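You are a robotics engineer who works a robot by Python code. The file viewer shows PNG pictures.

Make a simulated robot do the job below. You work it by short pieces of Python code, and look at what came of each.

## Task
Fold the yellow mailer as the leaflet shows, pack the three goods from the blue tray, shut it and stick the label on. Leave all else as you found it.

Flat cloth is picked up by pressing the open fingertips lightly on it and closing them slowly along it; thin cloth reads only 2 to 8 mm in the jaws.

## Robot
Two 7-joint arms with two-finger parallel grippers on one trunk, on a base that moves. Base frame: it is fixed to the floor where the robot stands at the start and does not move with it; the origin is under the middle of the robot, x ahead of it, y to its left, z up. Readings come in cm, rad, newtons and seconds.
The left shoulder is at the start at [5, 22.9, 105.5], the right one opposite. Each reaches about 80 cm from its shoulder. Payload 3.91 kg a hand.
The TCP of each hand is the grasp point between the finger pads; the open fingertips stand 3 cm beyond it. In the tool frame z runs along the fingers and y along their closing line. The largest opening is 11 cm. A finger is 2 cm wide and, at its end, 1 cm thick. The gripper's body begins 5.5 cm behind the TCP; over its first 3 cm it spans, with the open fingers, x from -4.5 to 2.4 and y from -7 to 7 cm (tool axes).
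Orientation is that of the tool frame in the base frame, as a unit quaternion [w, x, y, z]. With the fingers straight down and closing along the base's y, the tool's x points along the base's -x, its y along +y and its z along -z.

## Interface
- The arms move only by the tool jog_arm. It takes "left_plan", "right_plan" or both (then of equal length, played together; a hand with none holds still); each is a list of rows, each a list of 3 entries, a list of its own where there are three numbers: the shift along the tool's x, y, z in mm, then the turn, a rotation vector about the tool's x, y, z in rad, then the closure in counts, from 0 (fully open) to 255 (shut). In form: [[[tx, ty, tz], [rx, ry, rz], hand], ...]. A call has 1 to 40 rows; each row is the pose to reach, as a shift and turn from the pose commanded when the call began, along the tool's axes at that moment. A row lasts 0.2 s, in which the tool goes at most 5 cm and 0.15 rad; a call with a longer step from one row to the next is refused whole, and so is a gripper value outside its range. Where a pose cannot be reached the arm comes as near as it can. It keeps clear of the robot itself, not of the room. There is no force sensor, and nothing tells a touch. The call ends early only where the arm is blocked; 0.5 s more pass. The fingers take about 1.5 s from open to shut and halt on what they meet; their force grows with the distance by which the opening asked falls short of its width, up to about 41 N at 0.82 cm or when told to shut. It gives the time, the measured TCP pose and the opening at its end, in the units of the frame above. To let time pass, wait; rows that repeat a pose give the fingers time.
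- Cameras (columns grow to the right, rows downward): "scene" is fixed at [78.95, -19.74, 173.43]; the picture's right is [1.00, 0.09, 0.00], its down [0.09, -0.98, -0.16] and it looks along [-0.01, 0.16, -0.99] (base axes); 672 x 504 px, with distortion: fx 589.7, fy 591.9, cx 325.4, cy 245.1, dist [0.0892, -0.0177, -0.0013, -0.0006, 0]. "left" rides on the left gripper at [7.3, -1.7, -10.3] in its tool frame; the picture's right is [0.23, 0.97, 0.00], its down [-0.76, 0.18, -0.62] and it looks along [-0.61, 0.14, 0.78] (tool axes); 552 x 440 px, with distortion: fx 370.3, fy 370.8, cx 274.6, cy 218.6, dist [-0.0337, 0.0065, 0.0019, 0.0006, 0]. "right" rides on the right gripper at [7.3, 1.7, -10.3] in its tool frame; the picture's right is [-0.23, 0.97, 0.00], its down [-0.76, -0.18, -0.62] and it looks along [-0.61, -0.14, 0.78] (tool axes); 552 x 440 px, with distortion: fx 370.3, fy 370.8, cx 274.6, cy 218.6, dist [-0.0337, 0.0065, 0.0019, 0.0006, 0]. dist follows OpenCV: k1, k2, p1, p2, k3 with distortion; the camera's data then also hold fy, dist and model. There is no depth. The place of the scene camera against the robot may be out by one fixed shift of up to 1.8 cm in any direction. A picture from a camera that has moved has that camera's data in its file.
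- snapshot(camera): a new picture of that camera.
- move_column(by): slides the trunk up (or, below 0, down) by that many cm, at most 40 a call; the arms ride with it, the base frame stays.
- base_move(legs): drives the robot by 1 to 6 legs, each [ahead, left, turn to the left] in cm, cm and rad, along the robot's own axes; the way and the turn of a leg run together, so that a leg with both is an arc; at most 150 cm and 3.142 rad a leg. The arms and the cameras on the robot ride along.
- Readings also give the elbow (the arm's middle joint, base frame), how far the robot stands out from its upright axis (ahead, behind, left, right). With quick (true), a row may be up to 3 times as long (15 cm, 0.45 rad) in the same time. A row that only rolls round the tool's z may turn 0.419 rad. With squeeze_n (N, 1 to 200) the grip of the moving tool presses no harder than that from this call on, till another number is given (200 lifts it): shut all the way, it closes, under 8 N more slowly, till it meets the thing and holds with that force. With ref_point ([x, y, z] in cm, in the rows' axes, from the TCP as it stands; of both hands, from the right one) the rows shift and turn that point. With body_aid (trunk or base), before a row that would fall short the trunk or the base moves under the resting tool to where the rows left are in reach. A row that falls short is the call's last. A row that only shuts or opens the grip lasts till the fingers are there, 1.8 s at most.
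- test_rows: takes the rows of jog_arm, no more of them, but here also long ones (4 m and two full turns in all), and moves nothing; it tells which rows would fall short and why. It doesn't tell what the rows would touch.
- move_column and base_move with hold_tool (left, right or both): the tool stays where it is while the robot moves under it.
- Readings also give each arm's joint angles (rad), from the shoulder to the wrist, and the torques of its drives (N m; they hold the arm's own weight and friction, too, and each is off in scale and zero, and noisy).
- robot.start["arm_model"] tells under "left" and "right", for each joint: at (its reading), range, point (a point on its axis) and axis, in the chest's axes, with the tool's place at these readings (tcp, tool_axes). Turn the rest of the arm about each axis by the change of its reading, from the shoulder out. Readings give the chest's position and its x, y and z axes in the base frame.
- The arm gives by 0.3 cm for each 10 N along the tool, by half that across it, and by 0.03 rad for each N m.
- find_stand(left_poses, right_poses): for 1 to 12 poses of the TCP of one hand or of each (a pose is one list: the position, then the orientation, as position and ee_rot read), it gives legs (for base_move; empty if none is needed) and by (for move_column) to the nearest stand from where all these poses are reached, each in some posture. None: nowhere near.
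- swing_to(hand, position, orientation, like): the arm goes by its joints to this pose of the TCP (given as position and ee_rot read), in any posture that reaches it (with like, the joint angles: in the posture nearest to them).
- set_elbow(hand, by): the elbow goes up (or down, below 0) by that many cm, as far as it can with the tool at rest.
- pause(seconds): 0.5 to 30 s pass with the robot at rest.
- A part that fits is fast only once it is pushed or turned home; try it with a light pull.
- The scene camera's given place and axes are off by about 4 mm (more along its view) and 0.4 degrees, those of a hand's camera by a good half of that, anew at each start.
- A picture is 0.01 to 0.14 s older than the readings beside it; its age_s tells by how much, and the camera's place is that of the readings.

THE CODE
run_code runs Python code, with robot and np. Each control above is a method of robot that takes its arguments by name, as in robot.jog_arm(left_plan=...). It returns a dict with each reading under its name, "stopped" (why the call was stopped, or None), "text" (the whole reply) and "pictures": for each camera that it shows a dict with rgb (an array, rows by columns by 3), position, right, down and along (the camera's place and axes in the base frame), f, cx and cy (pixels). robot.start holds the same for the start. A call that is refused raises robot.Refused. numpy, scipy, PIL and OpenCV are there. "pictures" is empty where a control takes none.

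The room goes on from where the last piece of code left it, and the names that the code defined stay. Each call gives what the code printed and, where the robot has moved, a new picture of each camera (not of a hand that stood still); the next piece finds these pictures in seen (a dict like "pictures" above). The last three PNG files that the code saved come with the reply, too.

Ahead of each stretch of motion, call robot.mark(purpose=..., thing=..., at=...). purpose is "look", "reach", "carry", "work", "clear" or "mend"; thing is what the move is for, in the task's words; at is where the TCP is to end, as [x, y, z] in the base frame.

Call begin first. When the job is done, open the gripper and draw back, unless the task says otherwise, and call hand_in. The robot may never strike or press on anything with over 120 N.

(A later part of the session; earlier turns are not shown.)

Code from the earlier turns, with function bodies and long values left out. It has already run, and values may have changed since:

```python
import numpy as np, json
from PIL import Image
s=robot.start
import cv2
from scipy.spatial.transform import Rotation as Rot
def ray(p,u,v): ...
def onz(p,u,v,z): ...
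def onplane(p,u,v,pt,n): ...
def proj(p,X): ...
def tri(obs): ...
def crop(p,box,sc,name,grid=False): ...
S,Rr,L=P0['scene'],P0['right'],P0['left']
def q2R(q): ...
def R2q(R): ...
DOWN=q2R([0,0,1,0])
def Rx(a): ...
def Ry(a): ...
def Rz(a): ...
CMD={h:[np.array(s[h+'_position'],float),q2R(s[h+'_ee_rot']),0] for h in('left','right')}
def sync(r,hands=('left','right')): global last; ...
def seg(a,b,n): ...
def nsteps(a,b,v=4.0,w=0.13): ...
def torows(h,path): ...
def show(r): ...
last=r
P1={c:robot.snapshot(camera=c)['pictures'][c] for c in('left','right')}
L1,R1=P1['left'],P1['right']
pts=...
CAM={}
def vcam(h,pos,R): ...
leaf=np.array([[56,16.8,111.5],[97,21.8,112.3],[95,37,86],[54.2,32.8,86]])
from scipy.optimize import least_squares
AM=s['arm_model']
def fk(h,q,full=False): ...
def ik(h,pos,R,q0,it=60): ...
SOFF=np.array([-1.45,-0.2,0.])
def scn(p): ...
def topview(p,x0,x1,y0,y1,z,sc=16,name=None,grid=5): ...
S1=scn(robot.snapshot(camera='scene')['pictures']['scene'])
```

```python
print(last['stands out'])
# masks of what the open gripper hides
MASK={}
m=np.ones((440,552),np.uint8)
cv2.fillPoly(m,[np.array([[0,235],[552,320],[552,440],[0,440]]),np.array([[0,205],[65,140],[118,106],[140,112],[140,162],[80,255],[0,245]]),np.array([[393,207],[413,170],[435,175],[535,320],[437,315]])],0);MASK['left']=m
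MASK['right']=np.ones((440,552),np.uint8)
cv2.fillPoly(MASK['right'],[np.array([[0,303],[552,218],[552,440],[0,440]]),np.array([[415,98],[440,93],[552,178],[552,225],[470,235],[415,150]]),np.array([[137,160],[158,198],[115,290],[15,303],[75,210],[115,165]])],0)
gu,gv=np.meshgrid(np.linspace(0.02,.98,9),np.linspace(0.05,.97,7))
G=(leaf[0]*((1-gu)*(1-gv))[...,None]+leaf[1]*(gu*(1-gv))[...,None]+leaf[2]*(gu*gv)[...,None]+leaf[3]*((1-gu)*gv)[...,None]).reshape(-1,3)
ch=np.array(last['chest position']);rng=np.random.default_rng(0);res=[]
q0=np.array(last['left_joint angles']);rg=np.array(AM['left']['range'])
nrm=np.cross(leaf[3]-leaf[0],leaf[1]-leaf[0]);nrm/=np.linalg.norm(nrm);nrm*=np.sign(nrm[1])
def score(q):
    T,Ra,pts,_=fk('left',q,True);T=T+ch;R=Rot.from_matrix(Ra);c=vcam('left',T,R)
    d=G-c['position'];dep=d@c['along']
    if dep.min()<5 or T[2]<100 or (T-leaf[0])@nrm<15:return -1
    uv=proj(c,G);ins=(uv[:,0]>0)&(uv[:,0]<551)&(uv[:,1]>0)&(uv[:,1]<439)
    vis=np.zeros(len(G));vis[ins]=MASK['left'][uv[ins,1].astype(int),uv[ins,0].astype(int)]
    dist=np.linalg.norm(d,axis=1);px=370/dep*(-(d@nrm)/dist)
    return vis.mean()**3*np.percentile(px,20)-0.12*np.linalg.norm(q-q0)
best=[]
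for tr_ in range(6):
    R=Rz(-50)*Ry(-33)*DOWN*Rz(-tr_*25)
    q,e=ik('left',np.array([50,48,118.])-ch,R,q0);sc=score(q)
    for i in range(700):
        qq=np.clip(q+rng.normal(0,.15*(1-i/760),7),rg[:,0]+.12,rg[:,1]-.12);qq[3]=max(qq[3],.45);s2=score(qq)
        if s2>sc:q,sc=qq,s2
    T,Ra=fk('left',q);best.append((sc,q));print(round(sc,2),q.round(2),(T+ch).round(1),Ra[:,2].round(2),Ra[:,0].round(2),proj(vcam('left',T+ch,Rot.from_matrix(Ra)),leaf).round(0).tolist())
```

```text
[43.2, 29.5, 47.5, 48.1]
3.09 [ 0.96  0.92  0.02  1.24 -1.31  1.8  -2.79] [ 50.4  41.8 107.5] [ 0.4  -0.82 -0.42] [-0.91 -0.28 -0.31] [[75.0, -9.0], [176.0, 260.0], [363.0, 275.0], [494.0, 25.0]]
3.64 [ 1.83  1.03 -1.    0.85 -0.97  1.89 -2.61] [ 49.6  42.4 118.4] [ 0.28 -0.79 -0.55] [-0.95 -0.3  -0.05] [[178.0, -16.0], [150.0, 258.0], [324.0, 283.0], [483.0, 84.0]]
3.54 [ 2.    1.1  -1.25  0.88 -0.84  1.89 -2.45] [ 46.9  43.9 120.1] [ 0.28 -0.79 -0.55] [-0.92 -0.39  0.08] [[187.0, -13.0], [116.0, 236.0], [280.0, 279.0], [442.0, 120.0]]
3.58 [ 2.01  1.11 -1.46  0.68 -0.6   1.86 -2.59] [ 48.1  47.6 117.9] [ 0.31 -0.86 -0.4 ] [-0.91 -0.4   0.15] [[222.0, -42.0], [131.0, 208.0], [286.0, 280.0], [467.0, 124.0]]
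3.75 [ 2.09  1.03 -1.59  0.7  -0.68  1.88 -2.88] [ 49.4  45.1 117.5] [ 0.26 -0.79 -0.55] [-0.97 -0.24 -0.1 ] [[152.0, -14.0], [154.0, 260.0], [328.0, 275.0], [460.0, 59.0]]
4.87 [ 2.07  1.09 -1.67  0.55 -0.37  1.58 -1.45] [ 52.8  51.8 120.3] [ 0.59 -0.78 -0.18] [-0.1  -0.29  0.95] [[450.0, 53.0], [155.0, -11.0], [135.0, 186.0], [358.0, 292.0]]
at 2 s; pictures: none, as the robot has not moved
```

```python
sc,q=best[-1]
for i in range(2500):
    qq=np.clip(q+rng.normal(0,.06*(1-i/2700),7),rg[:,0]+.12,rg[:,1]-.12);qq[3]=max(qq[3],.5);s2=score(qq)
    if s2>sc:q,sc=qq,s2
T,Ra=fk('left',q);T=T+ch;R=Rot.from_matrix(Ra)
print(round(sc,2),q.round(2),T.round(1),Ra[:,2].round(2),Ra[:,0].round(2),proj(vcam('left',T,R),leaf).round(0).tolist())
TT=(T,R,0);n=nsteps(CMD['left'],TT);rows=torows('left',seg(CMD['left'],TT,n))
t=robot.test_rows(left_plan=rows)['text'];print(n,t)
if 'every row' in t:
    robot.mark(purpose='look',thing='leaflet',at=T.round(1).tolist())
    r=robot.jog_arm(left_plan=rows);CMD['left']=list(TT);last=r;show(r)
    L2=robot.snapshot(camera='left')['pictures']['left']
    def rect(p,c,W,H,name):
        u,v=np.meshgrid(np.linspace(-.08,1.08,W),np.linspace(-.08,1.08,H))
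        X=c[0]*((1-u)*(1-v))[...,None]+c[1]*(u*(1-v))[...,None]+c[2]*(u*v)[...,None]+c[3]*((1-u)*v)[...,None]
        uv=proj(p,X.reshape(-1,3)).astype(np.float32)
        im=cv2.remap(p['rgb'],uv[:,0].reshape(H,W),uv[:,1].reshape(H,W),cv2.INTER_CUBIC);Image.fromarray(im).save(name);return im
    rect(L2,leaf[[1,0,3,2]],1300,1000,'a.png')
```

```text
5.03 [ 2.07  1.01 -1.61  0.56 -0.49  1.56 -1.45] [ 54.9  48.4 121.4] [ 0.57 -0.78 -0.26] [-0.12 -0.39  0.92] [[461.0, 42.0], [137.0, -12.0], [138.0, 195.0], [373.0, 295.0]]
19 every row is in reach
t 6.4 stopped None
left [54.81, 48.63, 121.34] err [-0.11  0.22 -0.03] 0.002 w 11.02 q [2.035, 1.011, -1.513, 0.543, -0.555, 1.583, -1.447] elb [21.33, 48.04, 113.85]
right [40.07, -22.07, 130.06] err [ 0.07 -0.07  0.06] 0.003 w 11.03 q [2.512, 0.709, -1.457, 1.485, -1.292, 1.95, -2.295] elb [19.14, -41.92, 125.69]
base [-0.26, 0.3, 0.002] chest [0.02, -0.04, 105.58]
at 6 s; pictures: scene, left, a.png
```

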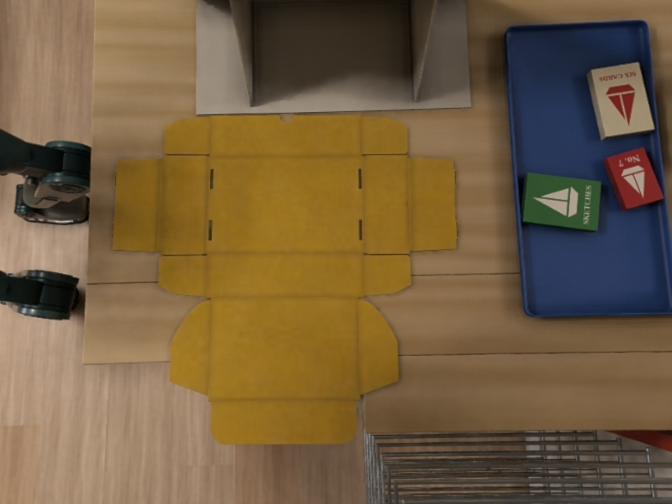

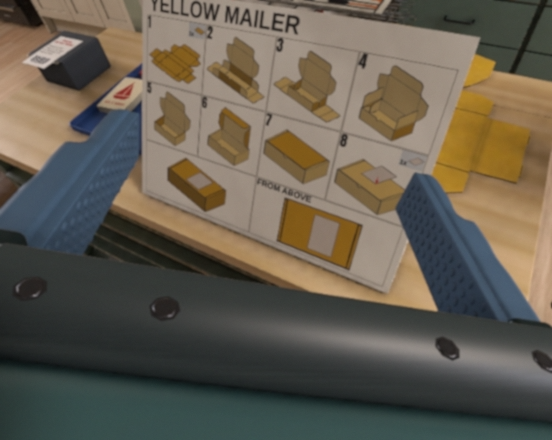

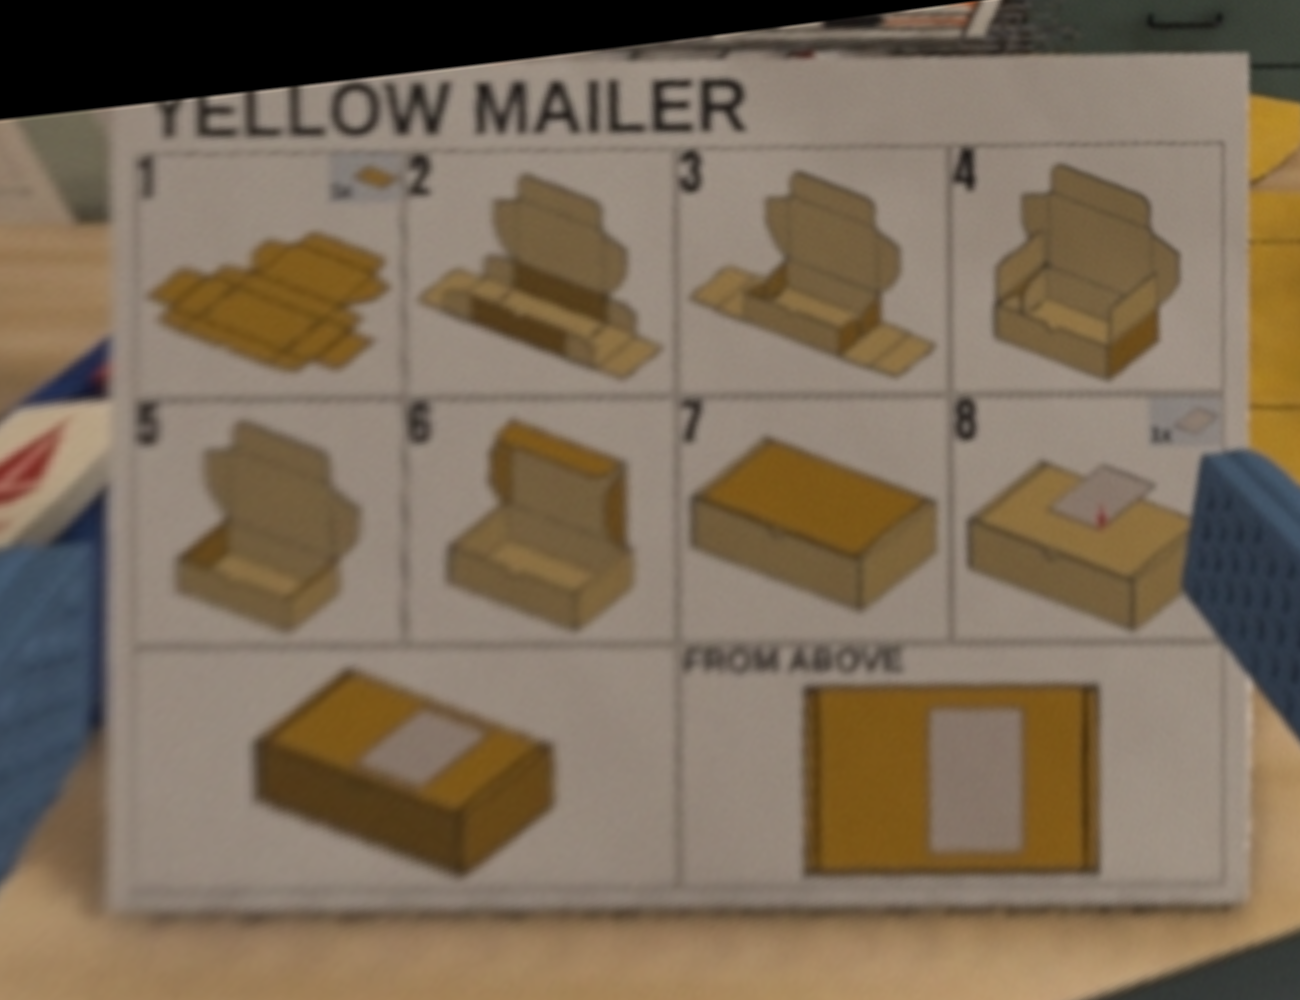

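```python
acc=np.mean([robot.snapshot(camera='left')['pictures']['left']['rgb'].astype(float) for i in range(6)],0)
L2a=dict(L2);L2a['rgb']=acc.round().astype(np.uint8)
im=rect(L2a,leaf[[1,0,3,2]],2000,1540,'tmp.png')
sh=cv2.addWeighted(im,2.2,cv2.GaussianBlur(im,(0,0),7),-1.2,0)
Image.fromarray(sh[200:1000,180:1900]).save('a.png')
Image.fromarray(sh[950:1400,180:1900]).save('b.png')
crop(L2a,(0,10,160,170),7,'c.png',True)
```

```text
at 6 s; pictures: a.png, b.png, c.png
```

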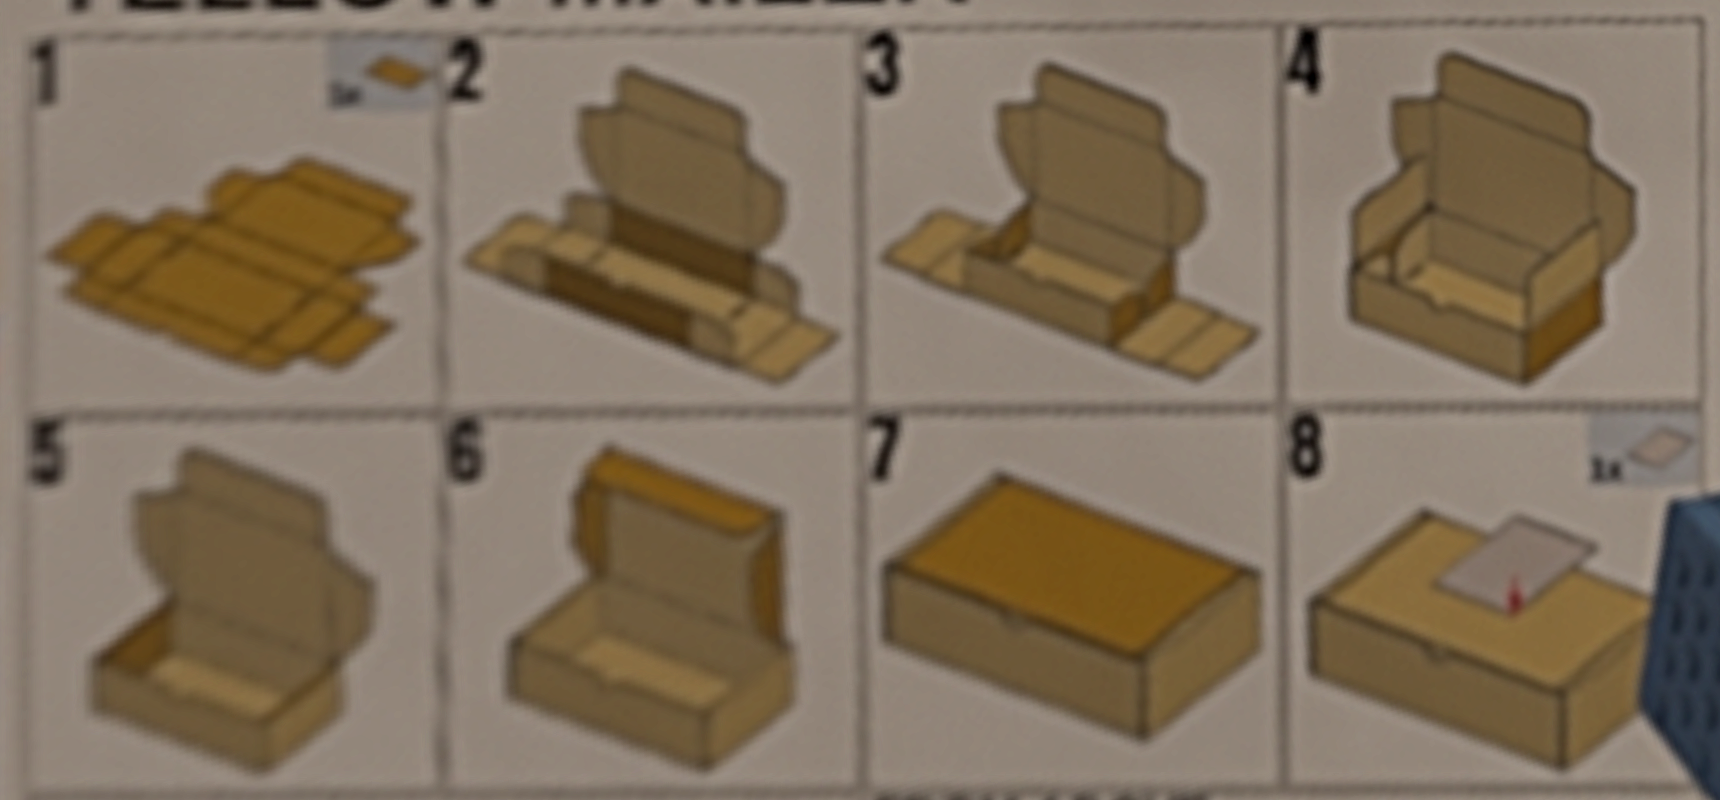

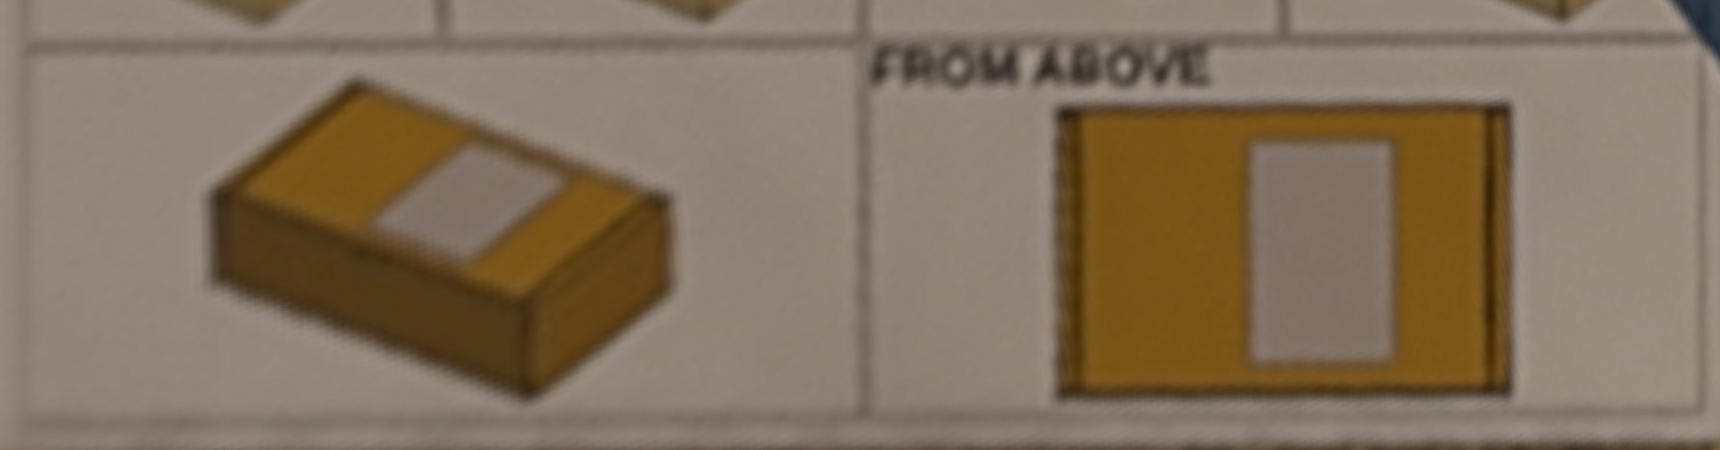

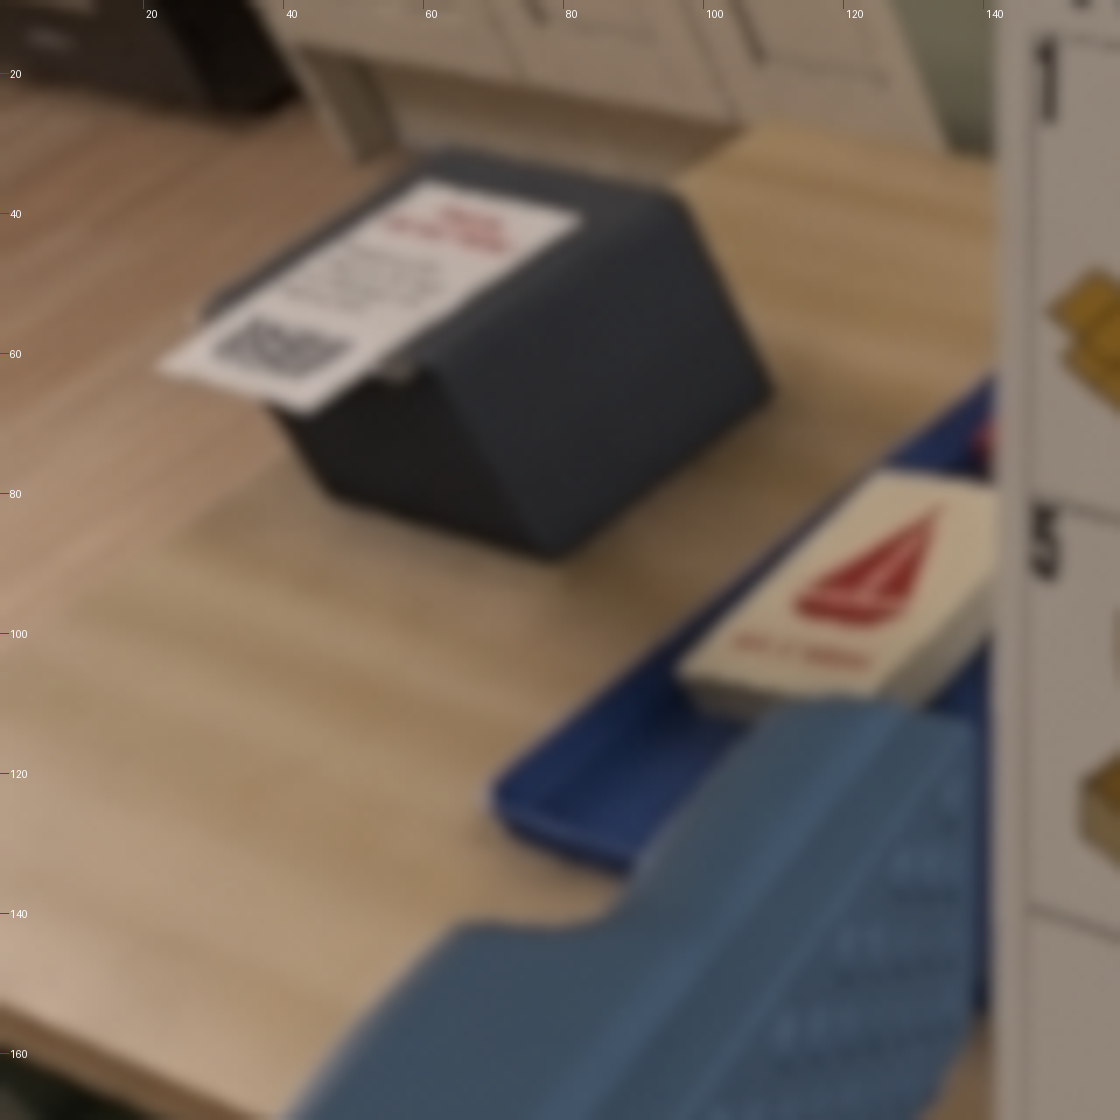

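```python
def snap(c,n=1):
    ps=[robot.snapshot(camera=c)['pictures'][c] for i in range(n)]
    p=dict(ps[-1]);p['rgb']=np.mean([x['rgb'].astype(float) for x in ps],0).round().astype(np.uint8)
    return scn(p) if c=='scene' else p
S1=snap('scene',8)
def planeview(p,O,e1,e2,r1,r2,sc=20,name=None,grid=2,gain=None):
    xs=np.arange(r1[0],r1[1],1/sc);ys=np.arange(r2[1],r2[0],-1/sc)
    X,Y=np.meshgrid(xs,ys);W=np.array(O)+X.reshape(-1,1)*np.array(e1)+Y.reshape(-1,1)*np.array(e2)
    uv=proj(p,W).astype(np.float32)
    im=np.ascontiguousarray(cv2.remap(p['rgb'],uv[:,0].reshape(X.shape),uv[:,1].reshape(X.shape),cv2.INTER_CUBIC))
    if gain: im=cv2.addWeighted(im,gain,cv2.GaussianBlur(im,(0,0),sc*1.2),1.15-gain,0)
    if grid:
        for x in np.arange(np.ceil(r1[0]/grid)*grid,r1[1],grid):
            cv2.putText(im,'%g'%x,(int((x-r1[0])*sc)-5,12),0,.35,(255,255,255),1)
            for y in np.arange(np.ceil(r2[0]/grid)*grid,r2[1],grid):
                cv2.drawMarker(im,(int(round((x-r1[0])*sc)),int(round((r2[1]-y)*sc))),(0,255,255),cv2.MARKER_CROSS,3)
        for y in np.arange(np.ceil(r2[0]/grid)*grid,r2[1],grid):cv2.putText(im,'%g'%y,(2,int((r2[1]-y)*sc)+4),0,.35,(255,255,255),1)
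    if name:Image.fromarray(im).save(name)
    return im
sl=[onz(S1,*uv,86.1) for uv in [(211.7,178.3),(210,229.5),(359.8,178.3),(360.4,229.5)]]
print(np.round(sl,2));c=np.mean(sl,0);d=(sl[2]+sl[3]-sl[0]-sl[1])/2;th=np.degrees(np.arctan2(d[1],d[0]));print(c,th,np.linalg.norm(d))
planeview(S1,c,Rz(th).apply([1,0,0]),Rz(th).apply([0,1,0]),(-28,28),(-36,16),24,'a.png',gain=3);
planeview(L,c,Rz(th).apply([1,0,0]),Rz(th).apply([0,1,0]),(-32,-8),(-8,16),36,'b.png',gain=2);
planeview(Rr,c,Rz(th).apply([1,0,0]),Rz(th).apply([0,1,0]),(-32,-8),(-26,4),32,'c.png',gain=2);
```

```text
[[58.1   3.01 86.1 ]
 [58.77 -4.86 86.1 ]
 [80.56  5.04 86.1 ]
 [81.28 -2.84 86.1 ]]
[69.67452711  0.08789147 86.1       ] 5.1403223900142745 22.574756638572904
at 6 s; pictures: a.png, b.png, c.png
```

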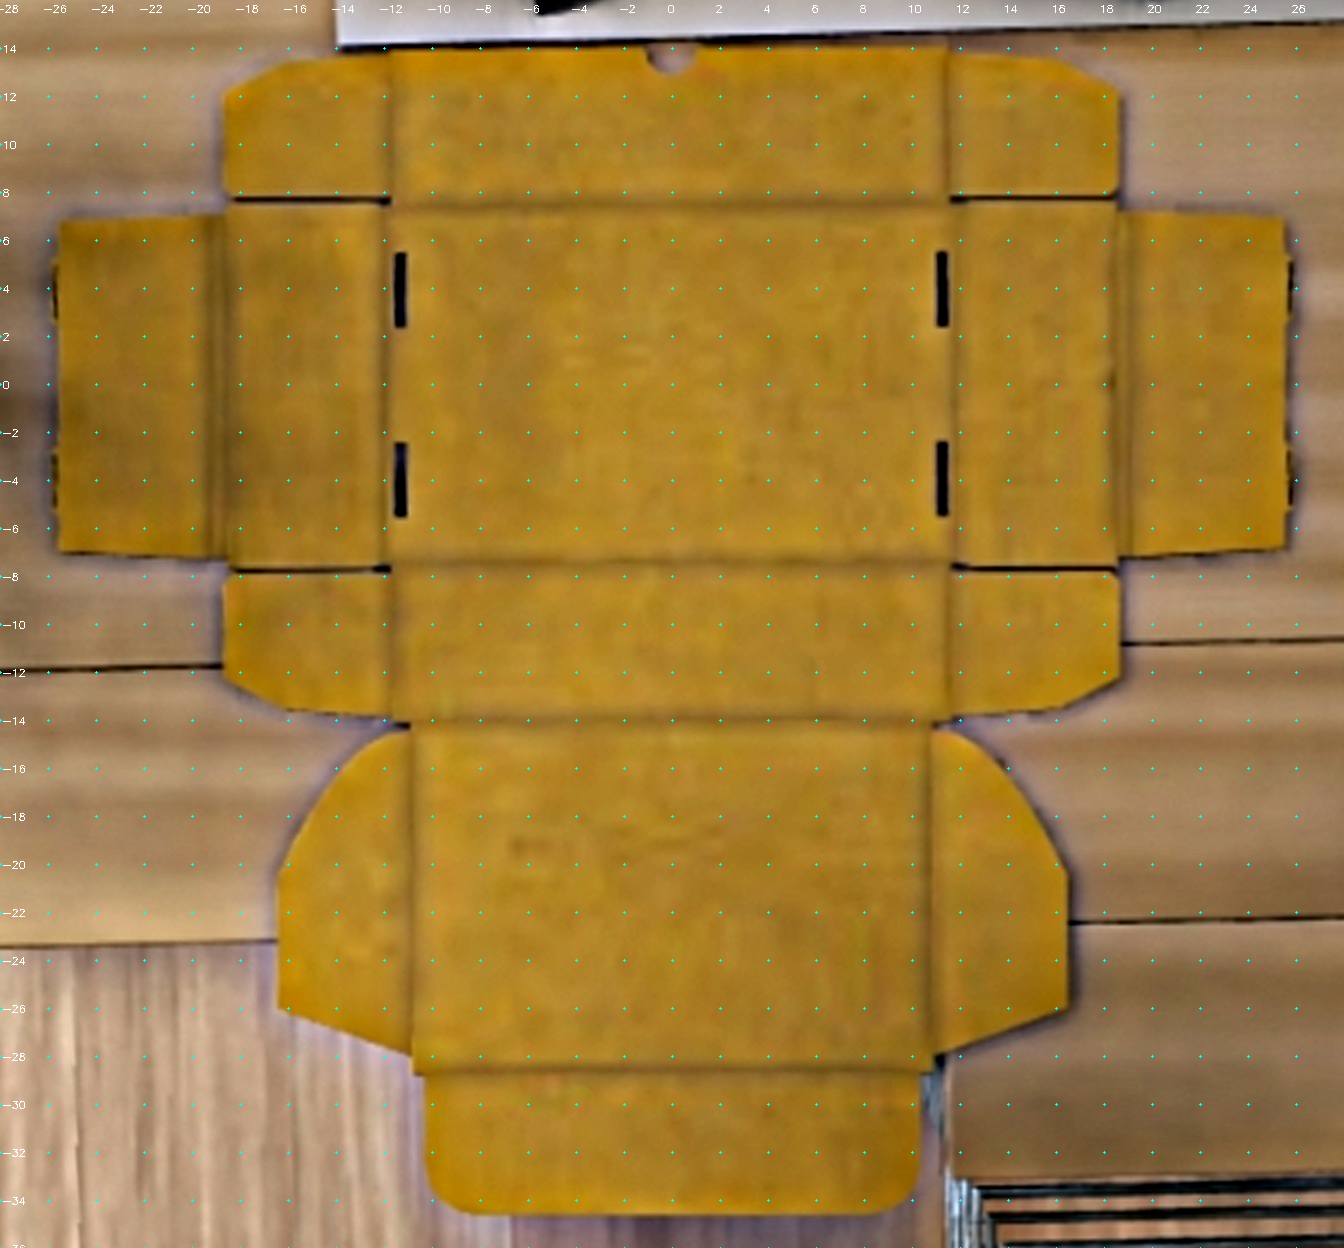

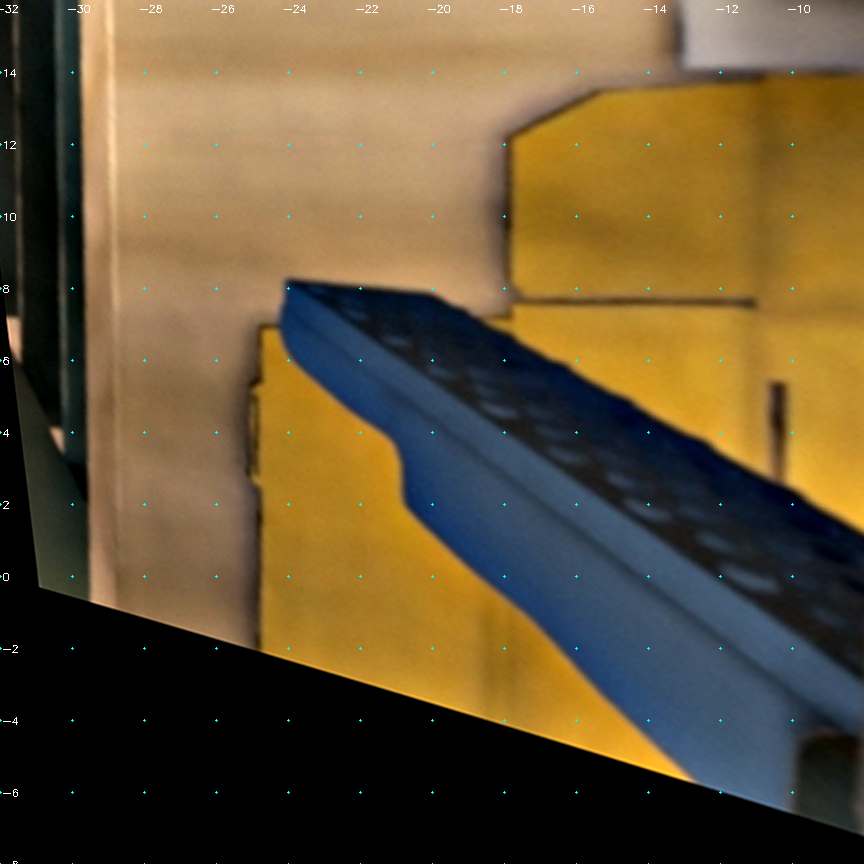

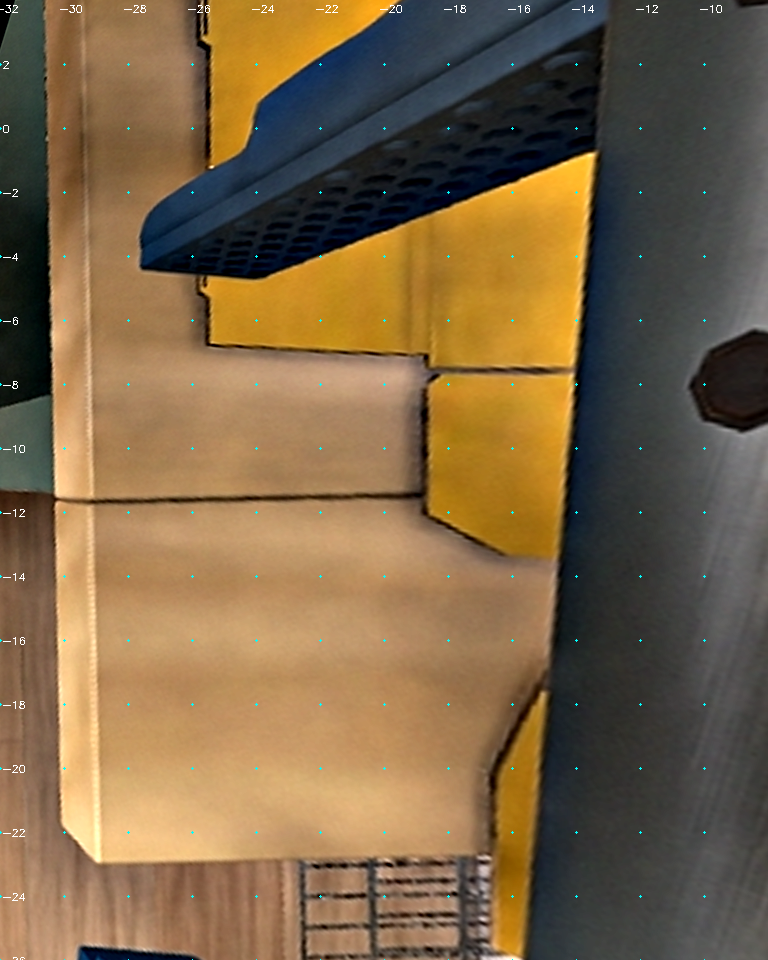

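```python
from PIL import ImageDraw
def overlay(p,lines,box=None,sc=2,name=None,cols=None):
    H,W=p['rgb'].shape[:2];box=box or (0,0,W,H)
    im=Image.fromarray(p['rgb']).crop(box);im=im.resize((int(im.width*sc),int(im.height*sc)),Image.BICUBIC);d=ImageDraw.Draw(im)
    for i,l in enumerate(lines):
        l=np.array(l,float);l=np.vstack([np.linspace(l[j],l[j+1],6) for j in range(len(l)-1)]) if len(l)>1 else l
        dep=(l-p['position'])@p['along'];off=np.linalg.norm(l-p['position'],axis=1)
        uv=(proj(p,l)-np.array(box[:2])+.5)*sc;ok=(dep>1)&(dep/off>.55)
        c=cols[i] if cols else (0,255,255)
        if len(l)==1 and ok[0]:d.ellipse([uv[0,0]-3,uv[0,1]-3,uv[0,0]+3,uv[0,1]+3],outline=c)
        for j in range(len(l)-1):
            if ok[j] and ok[j+1]:d.line([tuple(uv[j]),tuple(uv[j+1])],fill=c,width=1)
    st=20
    for u in range((box[0]//st+1)*st,box[2],st):
        x=(u-box[0]+.5)*sc; d.line([(x,0),(x,6)],fill=(255,0,0)); d.text((x+2,6),str(u),fill=(255,255,255))
    for v in range((box[1]//st+1)*st,box[3],st):
        y=(v-box[1]+.5)*sc; d.line([(0,y),(6,y)],fill=(255,0,0)); d.text((8,y-5),str(v),fill=(255,255,255))
    if name:im.save(name)
    return im
for h,p,nm in(('left',L,'a.png'),('right',Rr,'b.png')):
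    c=vcam(h,[0,0,0],Rot.identity());c['rgb']=p['rgb']
    ls=[]
    for sg in(-1,1):
        ls.append([[1,sg*5.51,-5.5],[1,sg*5.51,3],[-1,sg*5.51,3],[-1,sg*5.51,-5.5]]);ls.append([[1,sg*5.51,3],[1,sg*6.51,3],[1,sg*6.51,0]])
    ls.append([[2.4,-7,-5.5],[2.4,7,-5.5]])
    overlay(c,ls,(0,70,552,340),3,nm)
```

```text
at 6 s; pictures: a.png, b.png
```

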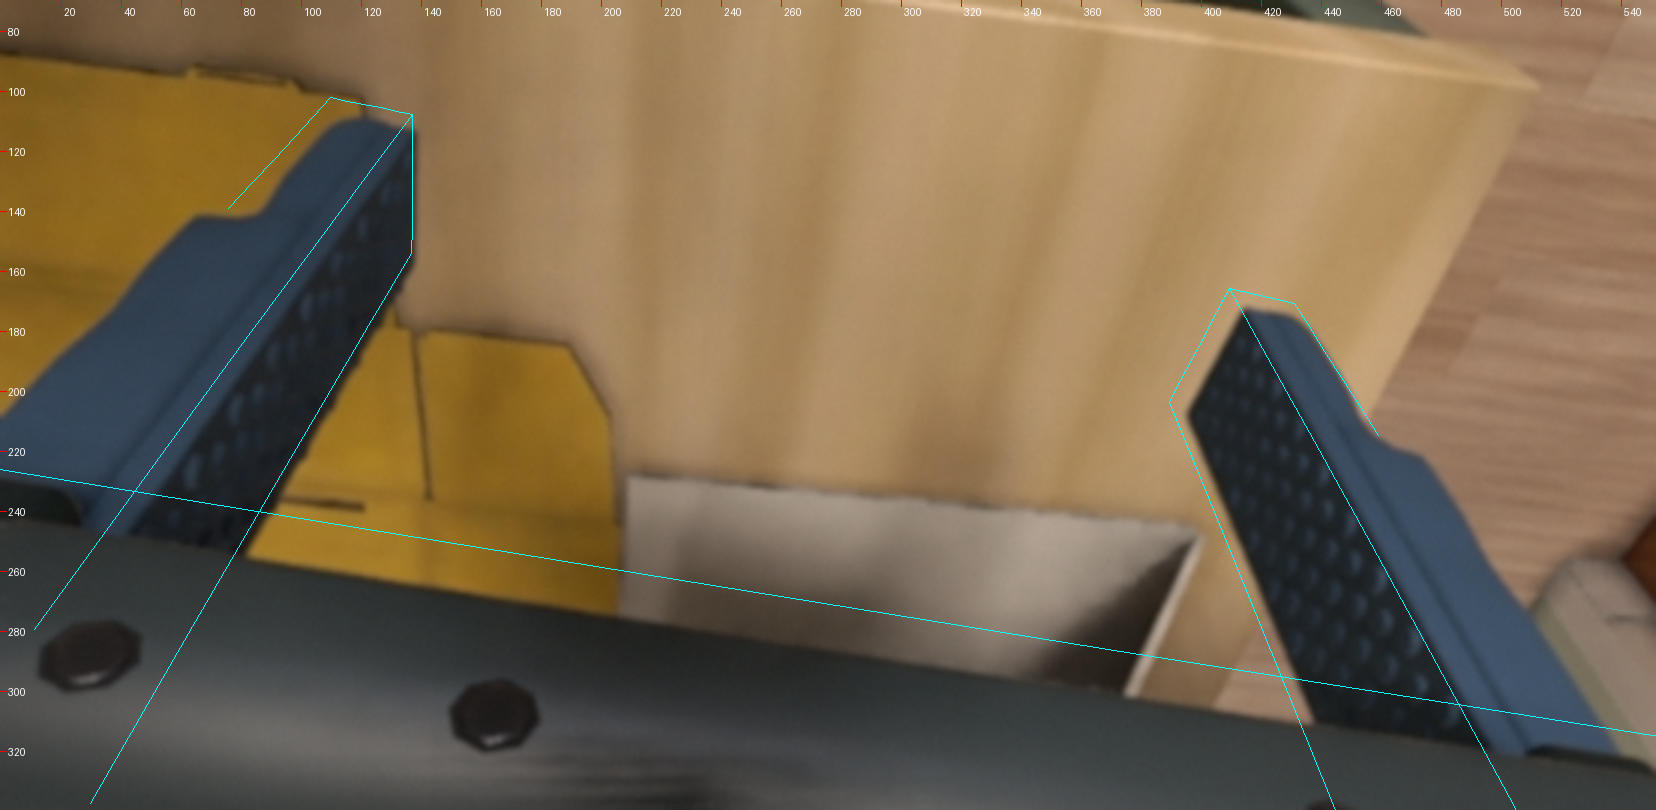

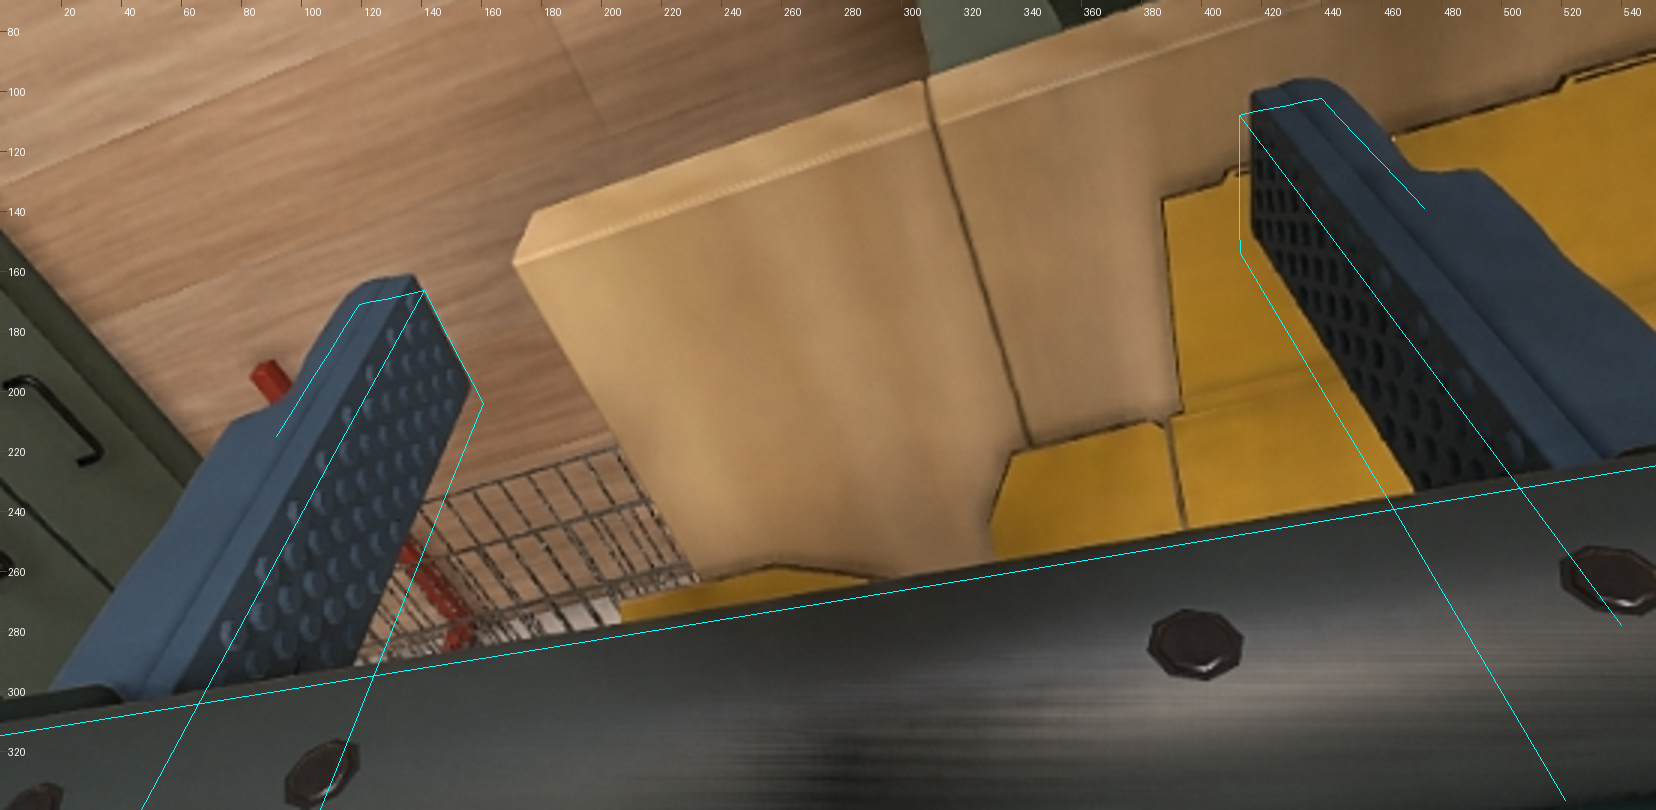

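```python
c0=c if not isinstance(c,dict) else np.mean(sl,0);c0=np.mean(sl,0)
e1,e2=Rz(th).apply([1,0,0]),Rz(th).apply([0,1,0])
def feat(im):
    im=im.astype(np.float32)+5;return cv2.GaussianBlur(np.log(im[...,2]/im[...,0]),(0,0),2.0)
FE=[(-25.6,6.8),(-25.6,-7),(-18.7,12.3),(-18.7,7.4),(-18.7,-7.4),(-18.7,-12.2),(25.5,7),(25.5,-6.8),(18.6,7.5),(18.6,-7.4),(18.6,-12.2),(11.2,-14.3),(-16.6,-20.5),(16.6,-20.5),(16.6,-26),(0,13.3),(-11.3,4),(11.3,4),(11.3,-4)]
VIEWS={'L0':('left',L,s),'R0':('right',Rr,s),'L1':('left',L1,None),'R1':('right',R1,None),'L2':('left',L2a,None)}
OBS=[]
for i,(u,v) in enumerate(FE):
    X=c0+u*e1+v*e2;slot=abs(abs(u)-11.3)<.05
    f=(lambda im:cv2.GaussianBlur(im[...,0].astype(np.float32),(0,0),2)) if slot else feat
    hw=2.2 if slot else 1.5
    t=f(planeview(S1,X,e1,e2,(-hw,hw),(-hw,hw),20,grid=0));got=[]
    for k,(h,p,_) in VIEWS.items():
        cs=proj(p,[X+a*e1+b*e2 for a in(-1.6,0,1.6) for b in(-1.6,0,1.6)])
        if (X-p['position'])@p['along']<5 or cs.min()<1 or cs[:,0].max()>550 or cs[:,1].max()>438 or MASK[h][cs[:,1].astype(int),cs[:,0].astype(int)].min()==0:continue
        w=f(planeview(p,X,e1,e2,(-hw-1.3,hw+1.3),(-hw-1.3,hw+1.3),20,grid=0))
        m=cv2.matchTemplate(w,t,cv2.TM_CCOEFF_NORMED);_,mx,_,loc=cv2.minMaxLoc(m)
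        du,dv=(loc[0]-26)/20,-(loc[1]-26)/20
        if mx>(0.6 if slot else 0.88) and max(abs(du),abs(dv))<1.25:
            got.append((k,proj(p,X+du*e1+dv*e2)[0]));print(i,(u,v),k,round(mx,2),du,dv)
    if got:OBS.append((X,proj(S1,X)[0],got))
```

```text
0 (-25.6, 6.8) L2 0.99 0.6 0.2
1 (-25.6, -7) R0 0.99 0.0 0.15
1 (-25.6, -7) L2 0.99 0.55 0.25
2 (-18.7, 12.3) L0 1.0 0.85 0.1
2 (-18.7, 12.3) L2 1.0 0.5 0.05
3 (-18.7, 7.4) L2 0.97 0.4 0.05
4 (-18.7, -7.4) R0 0.96 -0.1 0.05
4 (-18.7, -7.4) L2 0.99 0.5 0.25
5 (-18.7, -12.2) R0 0.99 0.0 0.1
5 (-18.7, -12.2) L2 0.99 0.55 0.25
6 (25.5, 7) L1 0.99 0.55 -0.4
6 (25.5, 7) R1 1.0 -0.45 -0.2
7 (25.5, -6.8) L1 0.98 0.5 -0.25
7 (25.5, -6.8) R1 0.99 -0.55 0.0
8 (18.6, 7.5) L1 0.98 0.6 -0.25
8 (18.6, 7.5) R1 0.98 -0.4 -0.15
9 (18.6, -7.4) L1 0.98 0.4 -0.2
9 (18.6, -7.4) R1 0.94 -0.45 0.05
10 (18.6, -12.2) L1 0.99 0.45 -0.15
10 (18.6, -12.2) R1 0.99 -0.5 0.05
11 (11.2, -14.3) L1 0.96 0.45 -0.05
11 (11.2, -14.3) R1 0.99 -0.35 0.15
12 (-16.6, -20.5) L2 0.99 0.5 0.25
13 (16.6, -20.5) L1 0.99 0.45 -0.05
13 (16.6, -20.5) R1 1.0 -0.5 0.2
14 (16.6, -26) L1 0.99 0.5 -0.05
14 (16.6, -26) R1 1.0 -0.5 0.25
16 (-11.3, 4) L2 0.75 0.2 -1.15
17 (11.3, 4) L1 0.94 0.8 -0.3
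17 (11.3, 4) R1 0.98 -0.1 -0.05
18 (11.3, -4) L1 0.93 0.8 -0.25
18 (11.3, -4) R1 0.98 -0.1 0.05
at 6 s; pictures: none, as the robot has not moved
```

```python
def corr(p,x):
    p=dict(p);M=np.array([p['right'],p['down'],p['along']]).T
    p['position']=np.array(p['position'])+M@x[:3];M2=M@cv2.Rodrigues(np.array(x[3:6],float))[0]
    p['right'],p['down'],p['along']=M2.T;return p
S1raw=dict(S1);S1raw['position']=np.array([78.95,-19.74,173.43])
FT={'left':[((1,-1),(138,113)),((-1,-1),(137.5,158)),((1,1),(413.5,172)),((-1,1),(395,207))],'right':[((1,-1),(137,160.7)),((-1,-1),(156.7,198)),((1,1),(416.3,100.7)),((-1,1),(416.5,147))]}
TC={h:vcam(h,[0,0,0],Rot.identity()) for h in FT}
OBS=[o for o in OBS if not(abs(abs((o[0]-c0)@e1)-11.3)<.05)]
EXTRA=[]  # (scene picture pixel, known 3D point)
def resid(x):
    xs,xl,xr=x[0:6],x[6:12],x[12:18];zt=x[18];dy,dz,dw=x[19:22];XH={'left':xl,'right':xr}
    r=[xs[:3]/1.1,xs[3:]/.006,xl[:3]/[.2,.2,.3],xl[3:]/.004,xr[:3]/[.2,.2,.3],xr[3:]/.004,[dy/.1,dz/.08,dw/.05]]
    Sx=corr(S1raw,xs);V={k:corr(p,XH[h]) for k,(h,p,_) in VIEWS.items()}
    for X,uv,got in OBS:
        P=onz(Sx,*uv,zt)
        for k,w in got:r.append((proj(V[k],P)[0]-w)/1.0)
    for h in FT:
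        c=corr(TC[h],XH[h])
        for (a,b),w in FT[h]:r.append((proj(c,[a*(1+dw),b*(5.51+dy),3+dz])[0]-w)/.8)
    for uv,P in EXTRA:r.append((proj(Sx,P)[0]-uv)/.7)
    return np.concatenate(r)
x0=np.zeros(22);x0[18]=86
sol=least_squares(resid,x0);XC=sol.x
print(XC.round(4),np.sqrt(np.mean(sol.fun**2)));print(np.sqrt(np.diag(np.linalg.inv(sol.jac.T@sol.jac))).round(3))
def snap(c,n=1):
    ps=[robot.snapshot(camera=c)['pictures'][c] for i in range(n)]
    p=dict(ps[-1]);p['rgb']=np.mean([x['rgb'].astype(float) for x in ps],0).round().astype(np.uint8)
    return fix(c,p)
def fix(c,p):
    q=corr(p,XC[{'scene':slice(0,6),'left':slice(6,12),'right':slice(12,18)}[c]]);q['raw']=p;return q
S1=fix('scene',S1raw);ZB=XC[18]
sl=[onz(S1,*uv,ZB) for uv in [(211.7,178.3),(210,229.5),(359.8,178.3),(360.4,229.5)]]
c0=np.mean(sl,0);d=(sl[2]+sl[3]-sl[0]-sl[1])/2;print(c0,np.degrees(np.arctan2(d[1],d[0])),np.linalg.norm(d))
R0f,L0f=fix('right',Rr),fix('left',L)
print('corner',onz(R0f,171,157.5,ZB-.2),onz(S1,83.5,364,ZB-.2),'near-left',onz(L0f,512,98,ZB-.2),'seam',onz(R0f,310,111,ZB-.2),onz(S1,86.5,284,ZB-.2),onz(S1,519,273.5,ZB-.2),'notch',onz(S1,365,431,ZB-.2))
print('top thickness',[onplane(R0f,177.5,140,onz(R0f,171,157.5,ZB-.2),Rz(6.5).apply([1,0,0]))])
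```

```text
[-7.19200e-01 -1.77000e-02  3.48900e-01 -2.10000e-03 -3.70000e-03
  4.50000e-03 -1.53300e-01 -1.74900e-01 -7.32000e-02 -9.00000e-04
  1.30000e-03  2.00000e-03  4.79000e-02  2.10200e-01  1.07300e-01
 -3.90000e-03 -1.20000e-03 -1.70000e-03  8.60261e+01  1.04000e-01
 -4.48000e-02 -2.97000e-02] 0.44879611541870285
[0.458 0.448 0.267 0.005 0.005 0.002 0.031 0.05  0.129 0.001 0.001 0.002
 0.043 0.049 0.129 0.002 0.002 0.002 0.13  0.053 0.067 0.015]
[7.01380293e+01 4.43636003e-02 8.60260741e+01] 4.860370787415722 22.508146500806784
corner [ 43.42858485 -25.56374043  85.82607409] [ 43.64082927 -25.721734    85.82607409] near-left [37.07185449 34.03132943 85.82607409] seam [ 42.14559673 -14.26408095  85.82607409] [ 42.27991443 -14.37890409  85.82607409] [105.42546939  -7.51683533  85.82607409] notch [ 84.49512862 -31.69152041  85.82607409]
top thickness [array([ 43.44585759, -25.71534134,  82.72310128])]
at 6 s; pictures: none, as the robot has not moved
```

```python
TH=6.15;TO=np.array([43.5,-25.6,86.0]);RT=Rz(TH)
def T2B(p): return TO+RT.apply(np.array(p,float))
def B2T(p): return RT.inv().apply(np.array(p,float)-TO)
def ori(az,tilt,roll=0,side=0):
    # az: pointing azimuth in the table frame; roll 0: camera behind/below, 180: on top
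    return RT*Rz(az)*Ry(-tilt)*Rx(side)*DOWN*Rz(roll)
def tip(p,R,g=0,off=(0,0,3)):  # table-frame point for the tool point 'off'
    return (T2B(p)-R.apply(off),R,g)
def W2G(w): return int(round(np.clip(255*(1-w/11.02),0,255)))
# blank model: panels in blank coordinates, fold angles in degrees
def hinge(p,ax,ang):
    M=np.eye(4);R=Rot.from_rotvec(np.array(ax,float)*np.radians(ang)).as_matrix();M[:3,:3]=R;M[:3,3]=np.array(p)-R@np.array(p,float);return M
ANG0=dict(F=0,B=0,lid=0,tuck=0,**{k+sd:0 for k in('eF','eB','o','s','i','w') for sd in'LR'})
def panels(pose,ang):
    a=dict(ANG0);a.update(ang);M0=np.eye(4)
    if len(pose)==3:M0[:3,:3]=(RT*Rz(pose[2])).as_matrix();M0[:3,3]=T2B([pose[0],pose[1],0])
    else:M0=pose
    P={};rc=lambda u0,u1,v0,v1:[(u0,v0),(u1,v0),(u1,v1),(u0,v1)]
    P['base']=(M0,rc(-11.95,11.95,-7.4,7.4))
    MF=M0@hinge([0,7.4,0],[1,0,0],a['F']);MB=M0@hinge([0,-7.4,0],[-1,0,0],a['B']);ML=MB@hinge([0,-13.95,0],[-1,0,0],a['lid'])
    P['F']=(MF,rc(-11.55,11.55,7.4,14));P['B']=(MB,rc(-11.55,11.55,-7.4,-13.95));P['lid']=(ML,rc(-10.85,10.85,-13.95,-28.5))
    P['tuck']=(ML@hinge([0,-28.5,0],[-1,0,0],a['tuck']),[(-10.3,-28.5),(10.3,-28.5),(10.3,-32.4),(9.7,-33.9),(8.2,-34.55),(-8.2,-34.55),(-9.7,-33.9),(-10.3,-32.4)])
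    for sd,k in(('L',1),('R',-1)):
        ax=[0,-k,0];ear=[(11.55,7.8),(18.65,7.8),(18.65,12.2),(16.2,13.5),(11.55,13.85)]
        P['eF'+sd]=(MF@hinge([k*11.55,0,0],ax,a['eF'+sd]),[(k*u,v) for u,v in ear])
        P['eB'+sd]=(MB@hinge([k*11.55,0,0],ax,a['eB'+sd]),[(k*u,-v) for u,v in ear])
        Mo=M0@hinge([k*11.95,0,0],ax,a['o'+sd]);Ms=Mo@hinge([k*18.55,0,0],ax,a['s'+sd]);Mi=Ms@hinge([k*19.25,0,0],ax,a['i'+sd])
        P['o'+sd]=(Mo,rc(k*11.95,k*18.55,-7.55,7.55));P['s'+sd]=(Ms,rc(k*18.55,k*19.25,-7.2,7.2))
        P['i'+sd]=(Mi,[(k*19.25,-7.2),(k*25.6,-6.9),(k*25.6,6.9),(k*19.25,7.2)])
        P['w'+sd]=(ML@hinge([k*10.85,0,0],ax,a['w'+sd]),[(k*u,v) for u,v in[(10.85,-14.3),(12,-14.5),(13.3,-15.4),(15.2,-17.8),(16.55,-20.5),(16.55,-26),(10.85,-28)]])
    return P
def plines(P): return [[(M@[u,v,0,1])[:3] for u,v in pl+pl[:1]] for M,pl in P.values()]
def hboxes(h,g):
    w=11.02*(1-g/255)/2;cy=-1.7 if h=='left' else 1.7
    return {'f+':(-1,1,w,w+1,0,3),'f-':(-1,1,-w-1,-w,0,3),'f+b':(-1.05,1.05,w,w+1.9,-5.5,0),'f-b':(-1.05,1.05,-w-1.9,-w,-5.5,0),'body':(-4.5,2.4,-7,7,-8.5,-5.5),'rear':(-4.5,4.5,-5.5,5.5,-14,-8.5),'cam':(4,9.8,cy-2.8,cy+2.8,-13.5,-8.6),'wrist':(-4.8,4.8,-4.8,4.8,-23.5,-14)}
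def boxd(b,X):
    lo,hi=np.array(b[0::2]),np.array(b[1::2]);d=np.maximum(lo-X,X-hi)
    return np.where(d.max(1)>0,np.linalg.norm(np.maximum(d,0),axis=1),d.max(1))
from matplotlib.path import Path as MPath
```

```text
Traceback (most recent call last):
  File "code16", line 40, in <module>
    from matplotlib.path import Path as MPath
ModuleNotFoundError: No module named 'matplotlib'
at 6 s; pictures: none, as the robot has not moved
```

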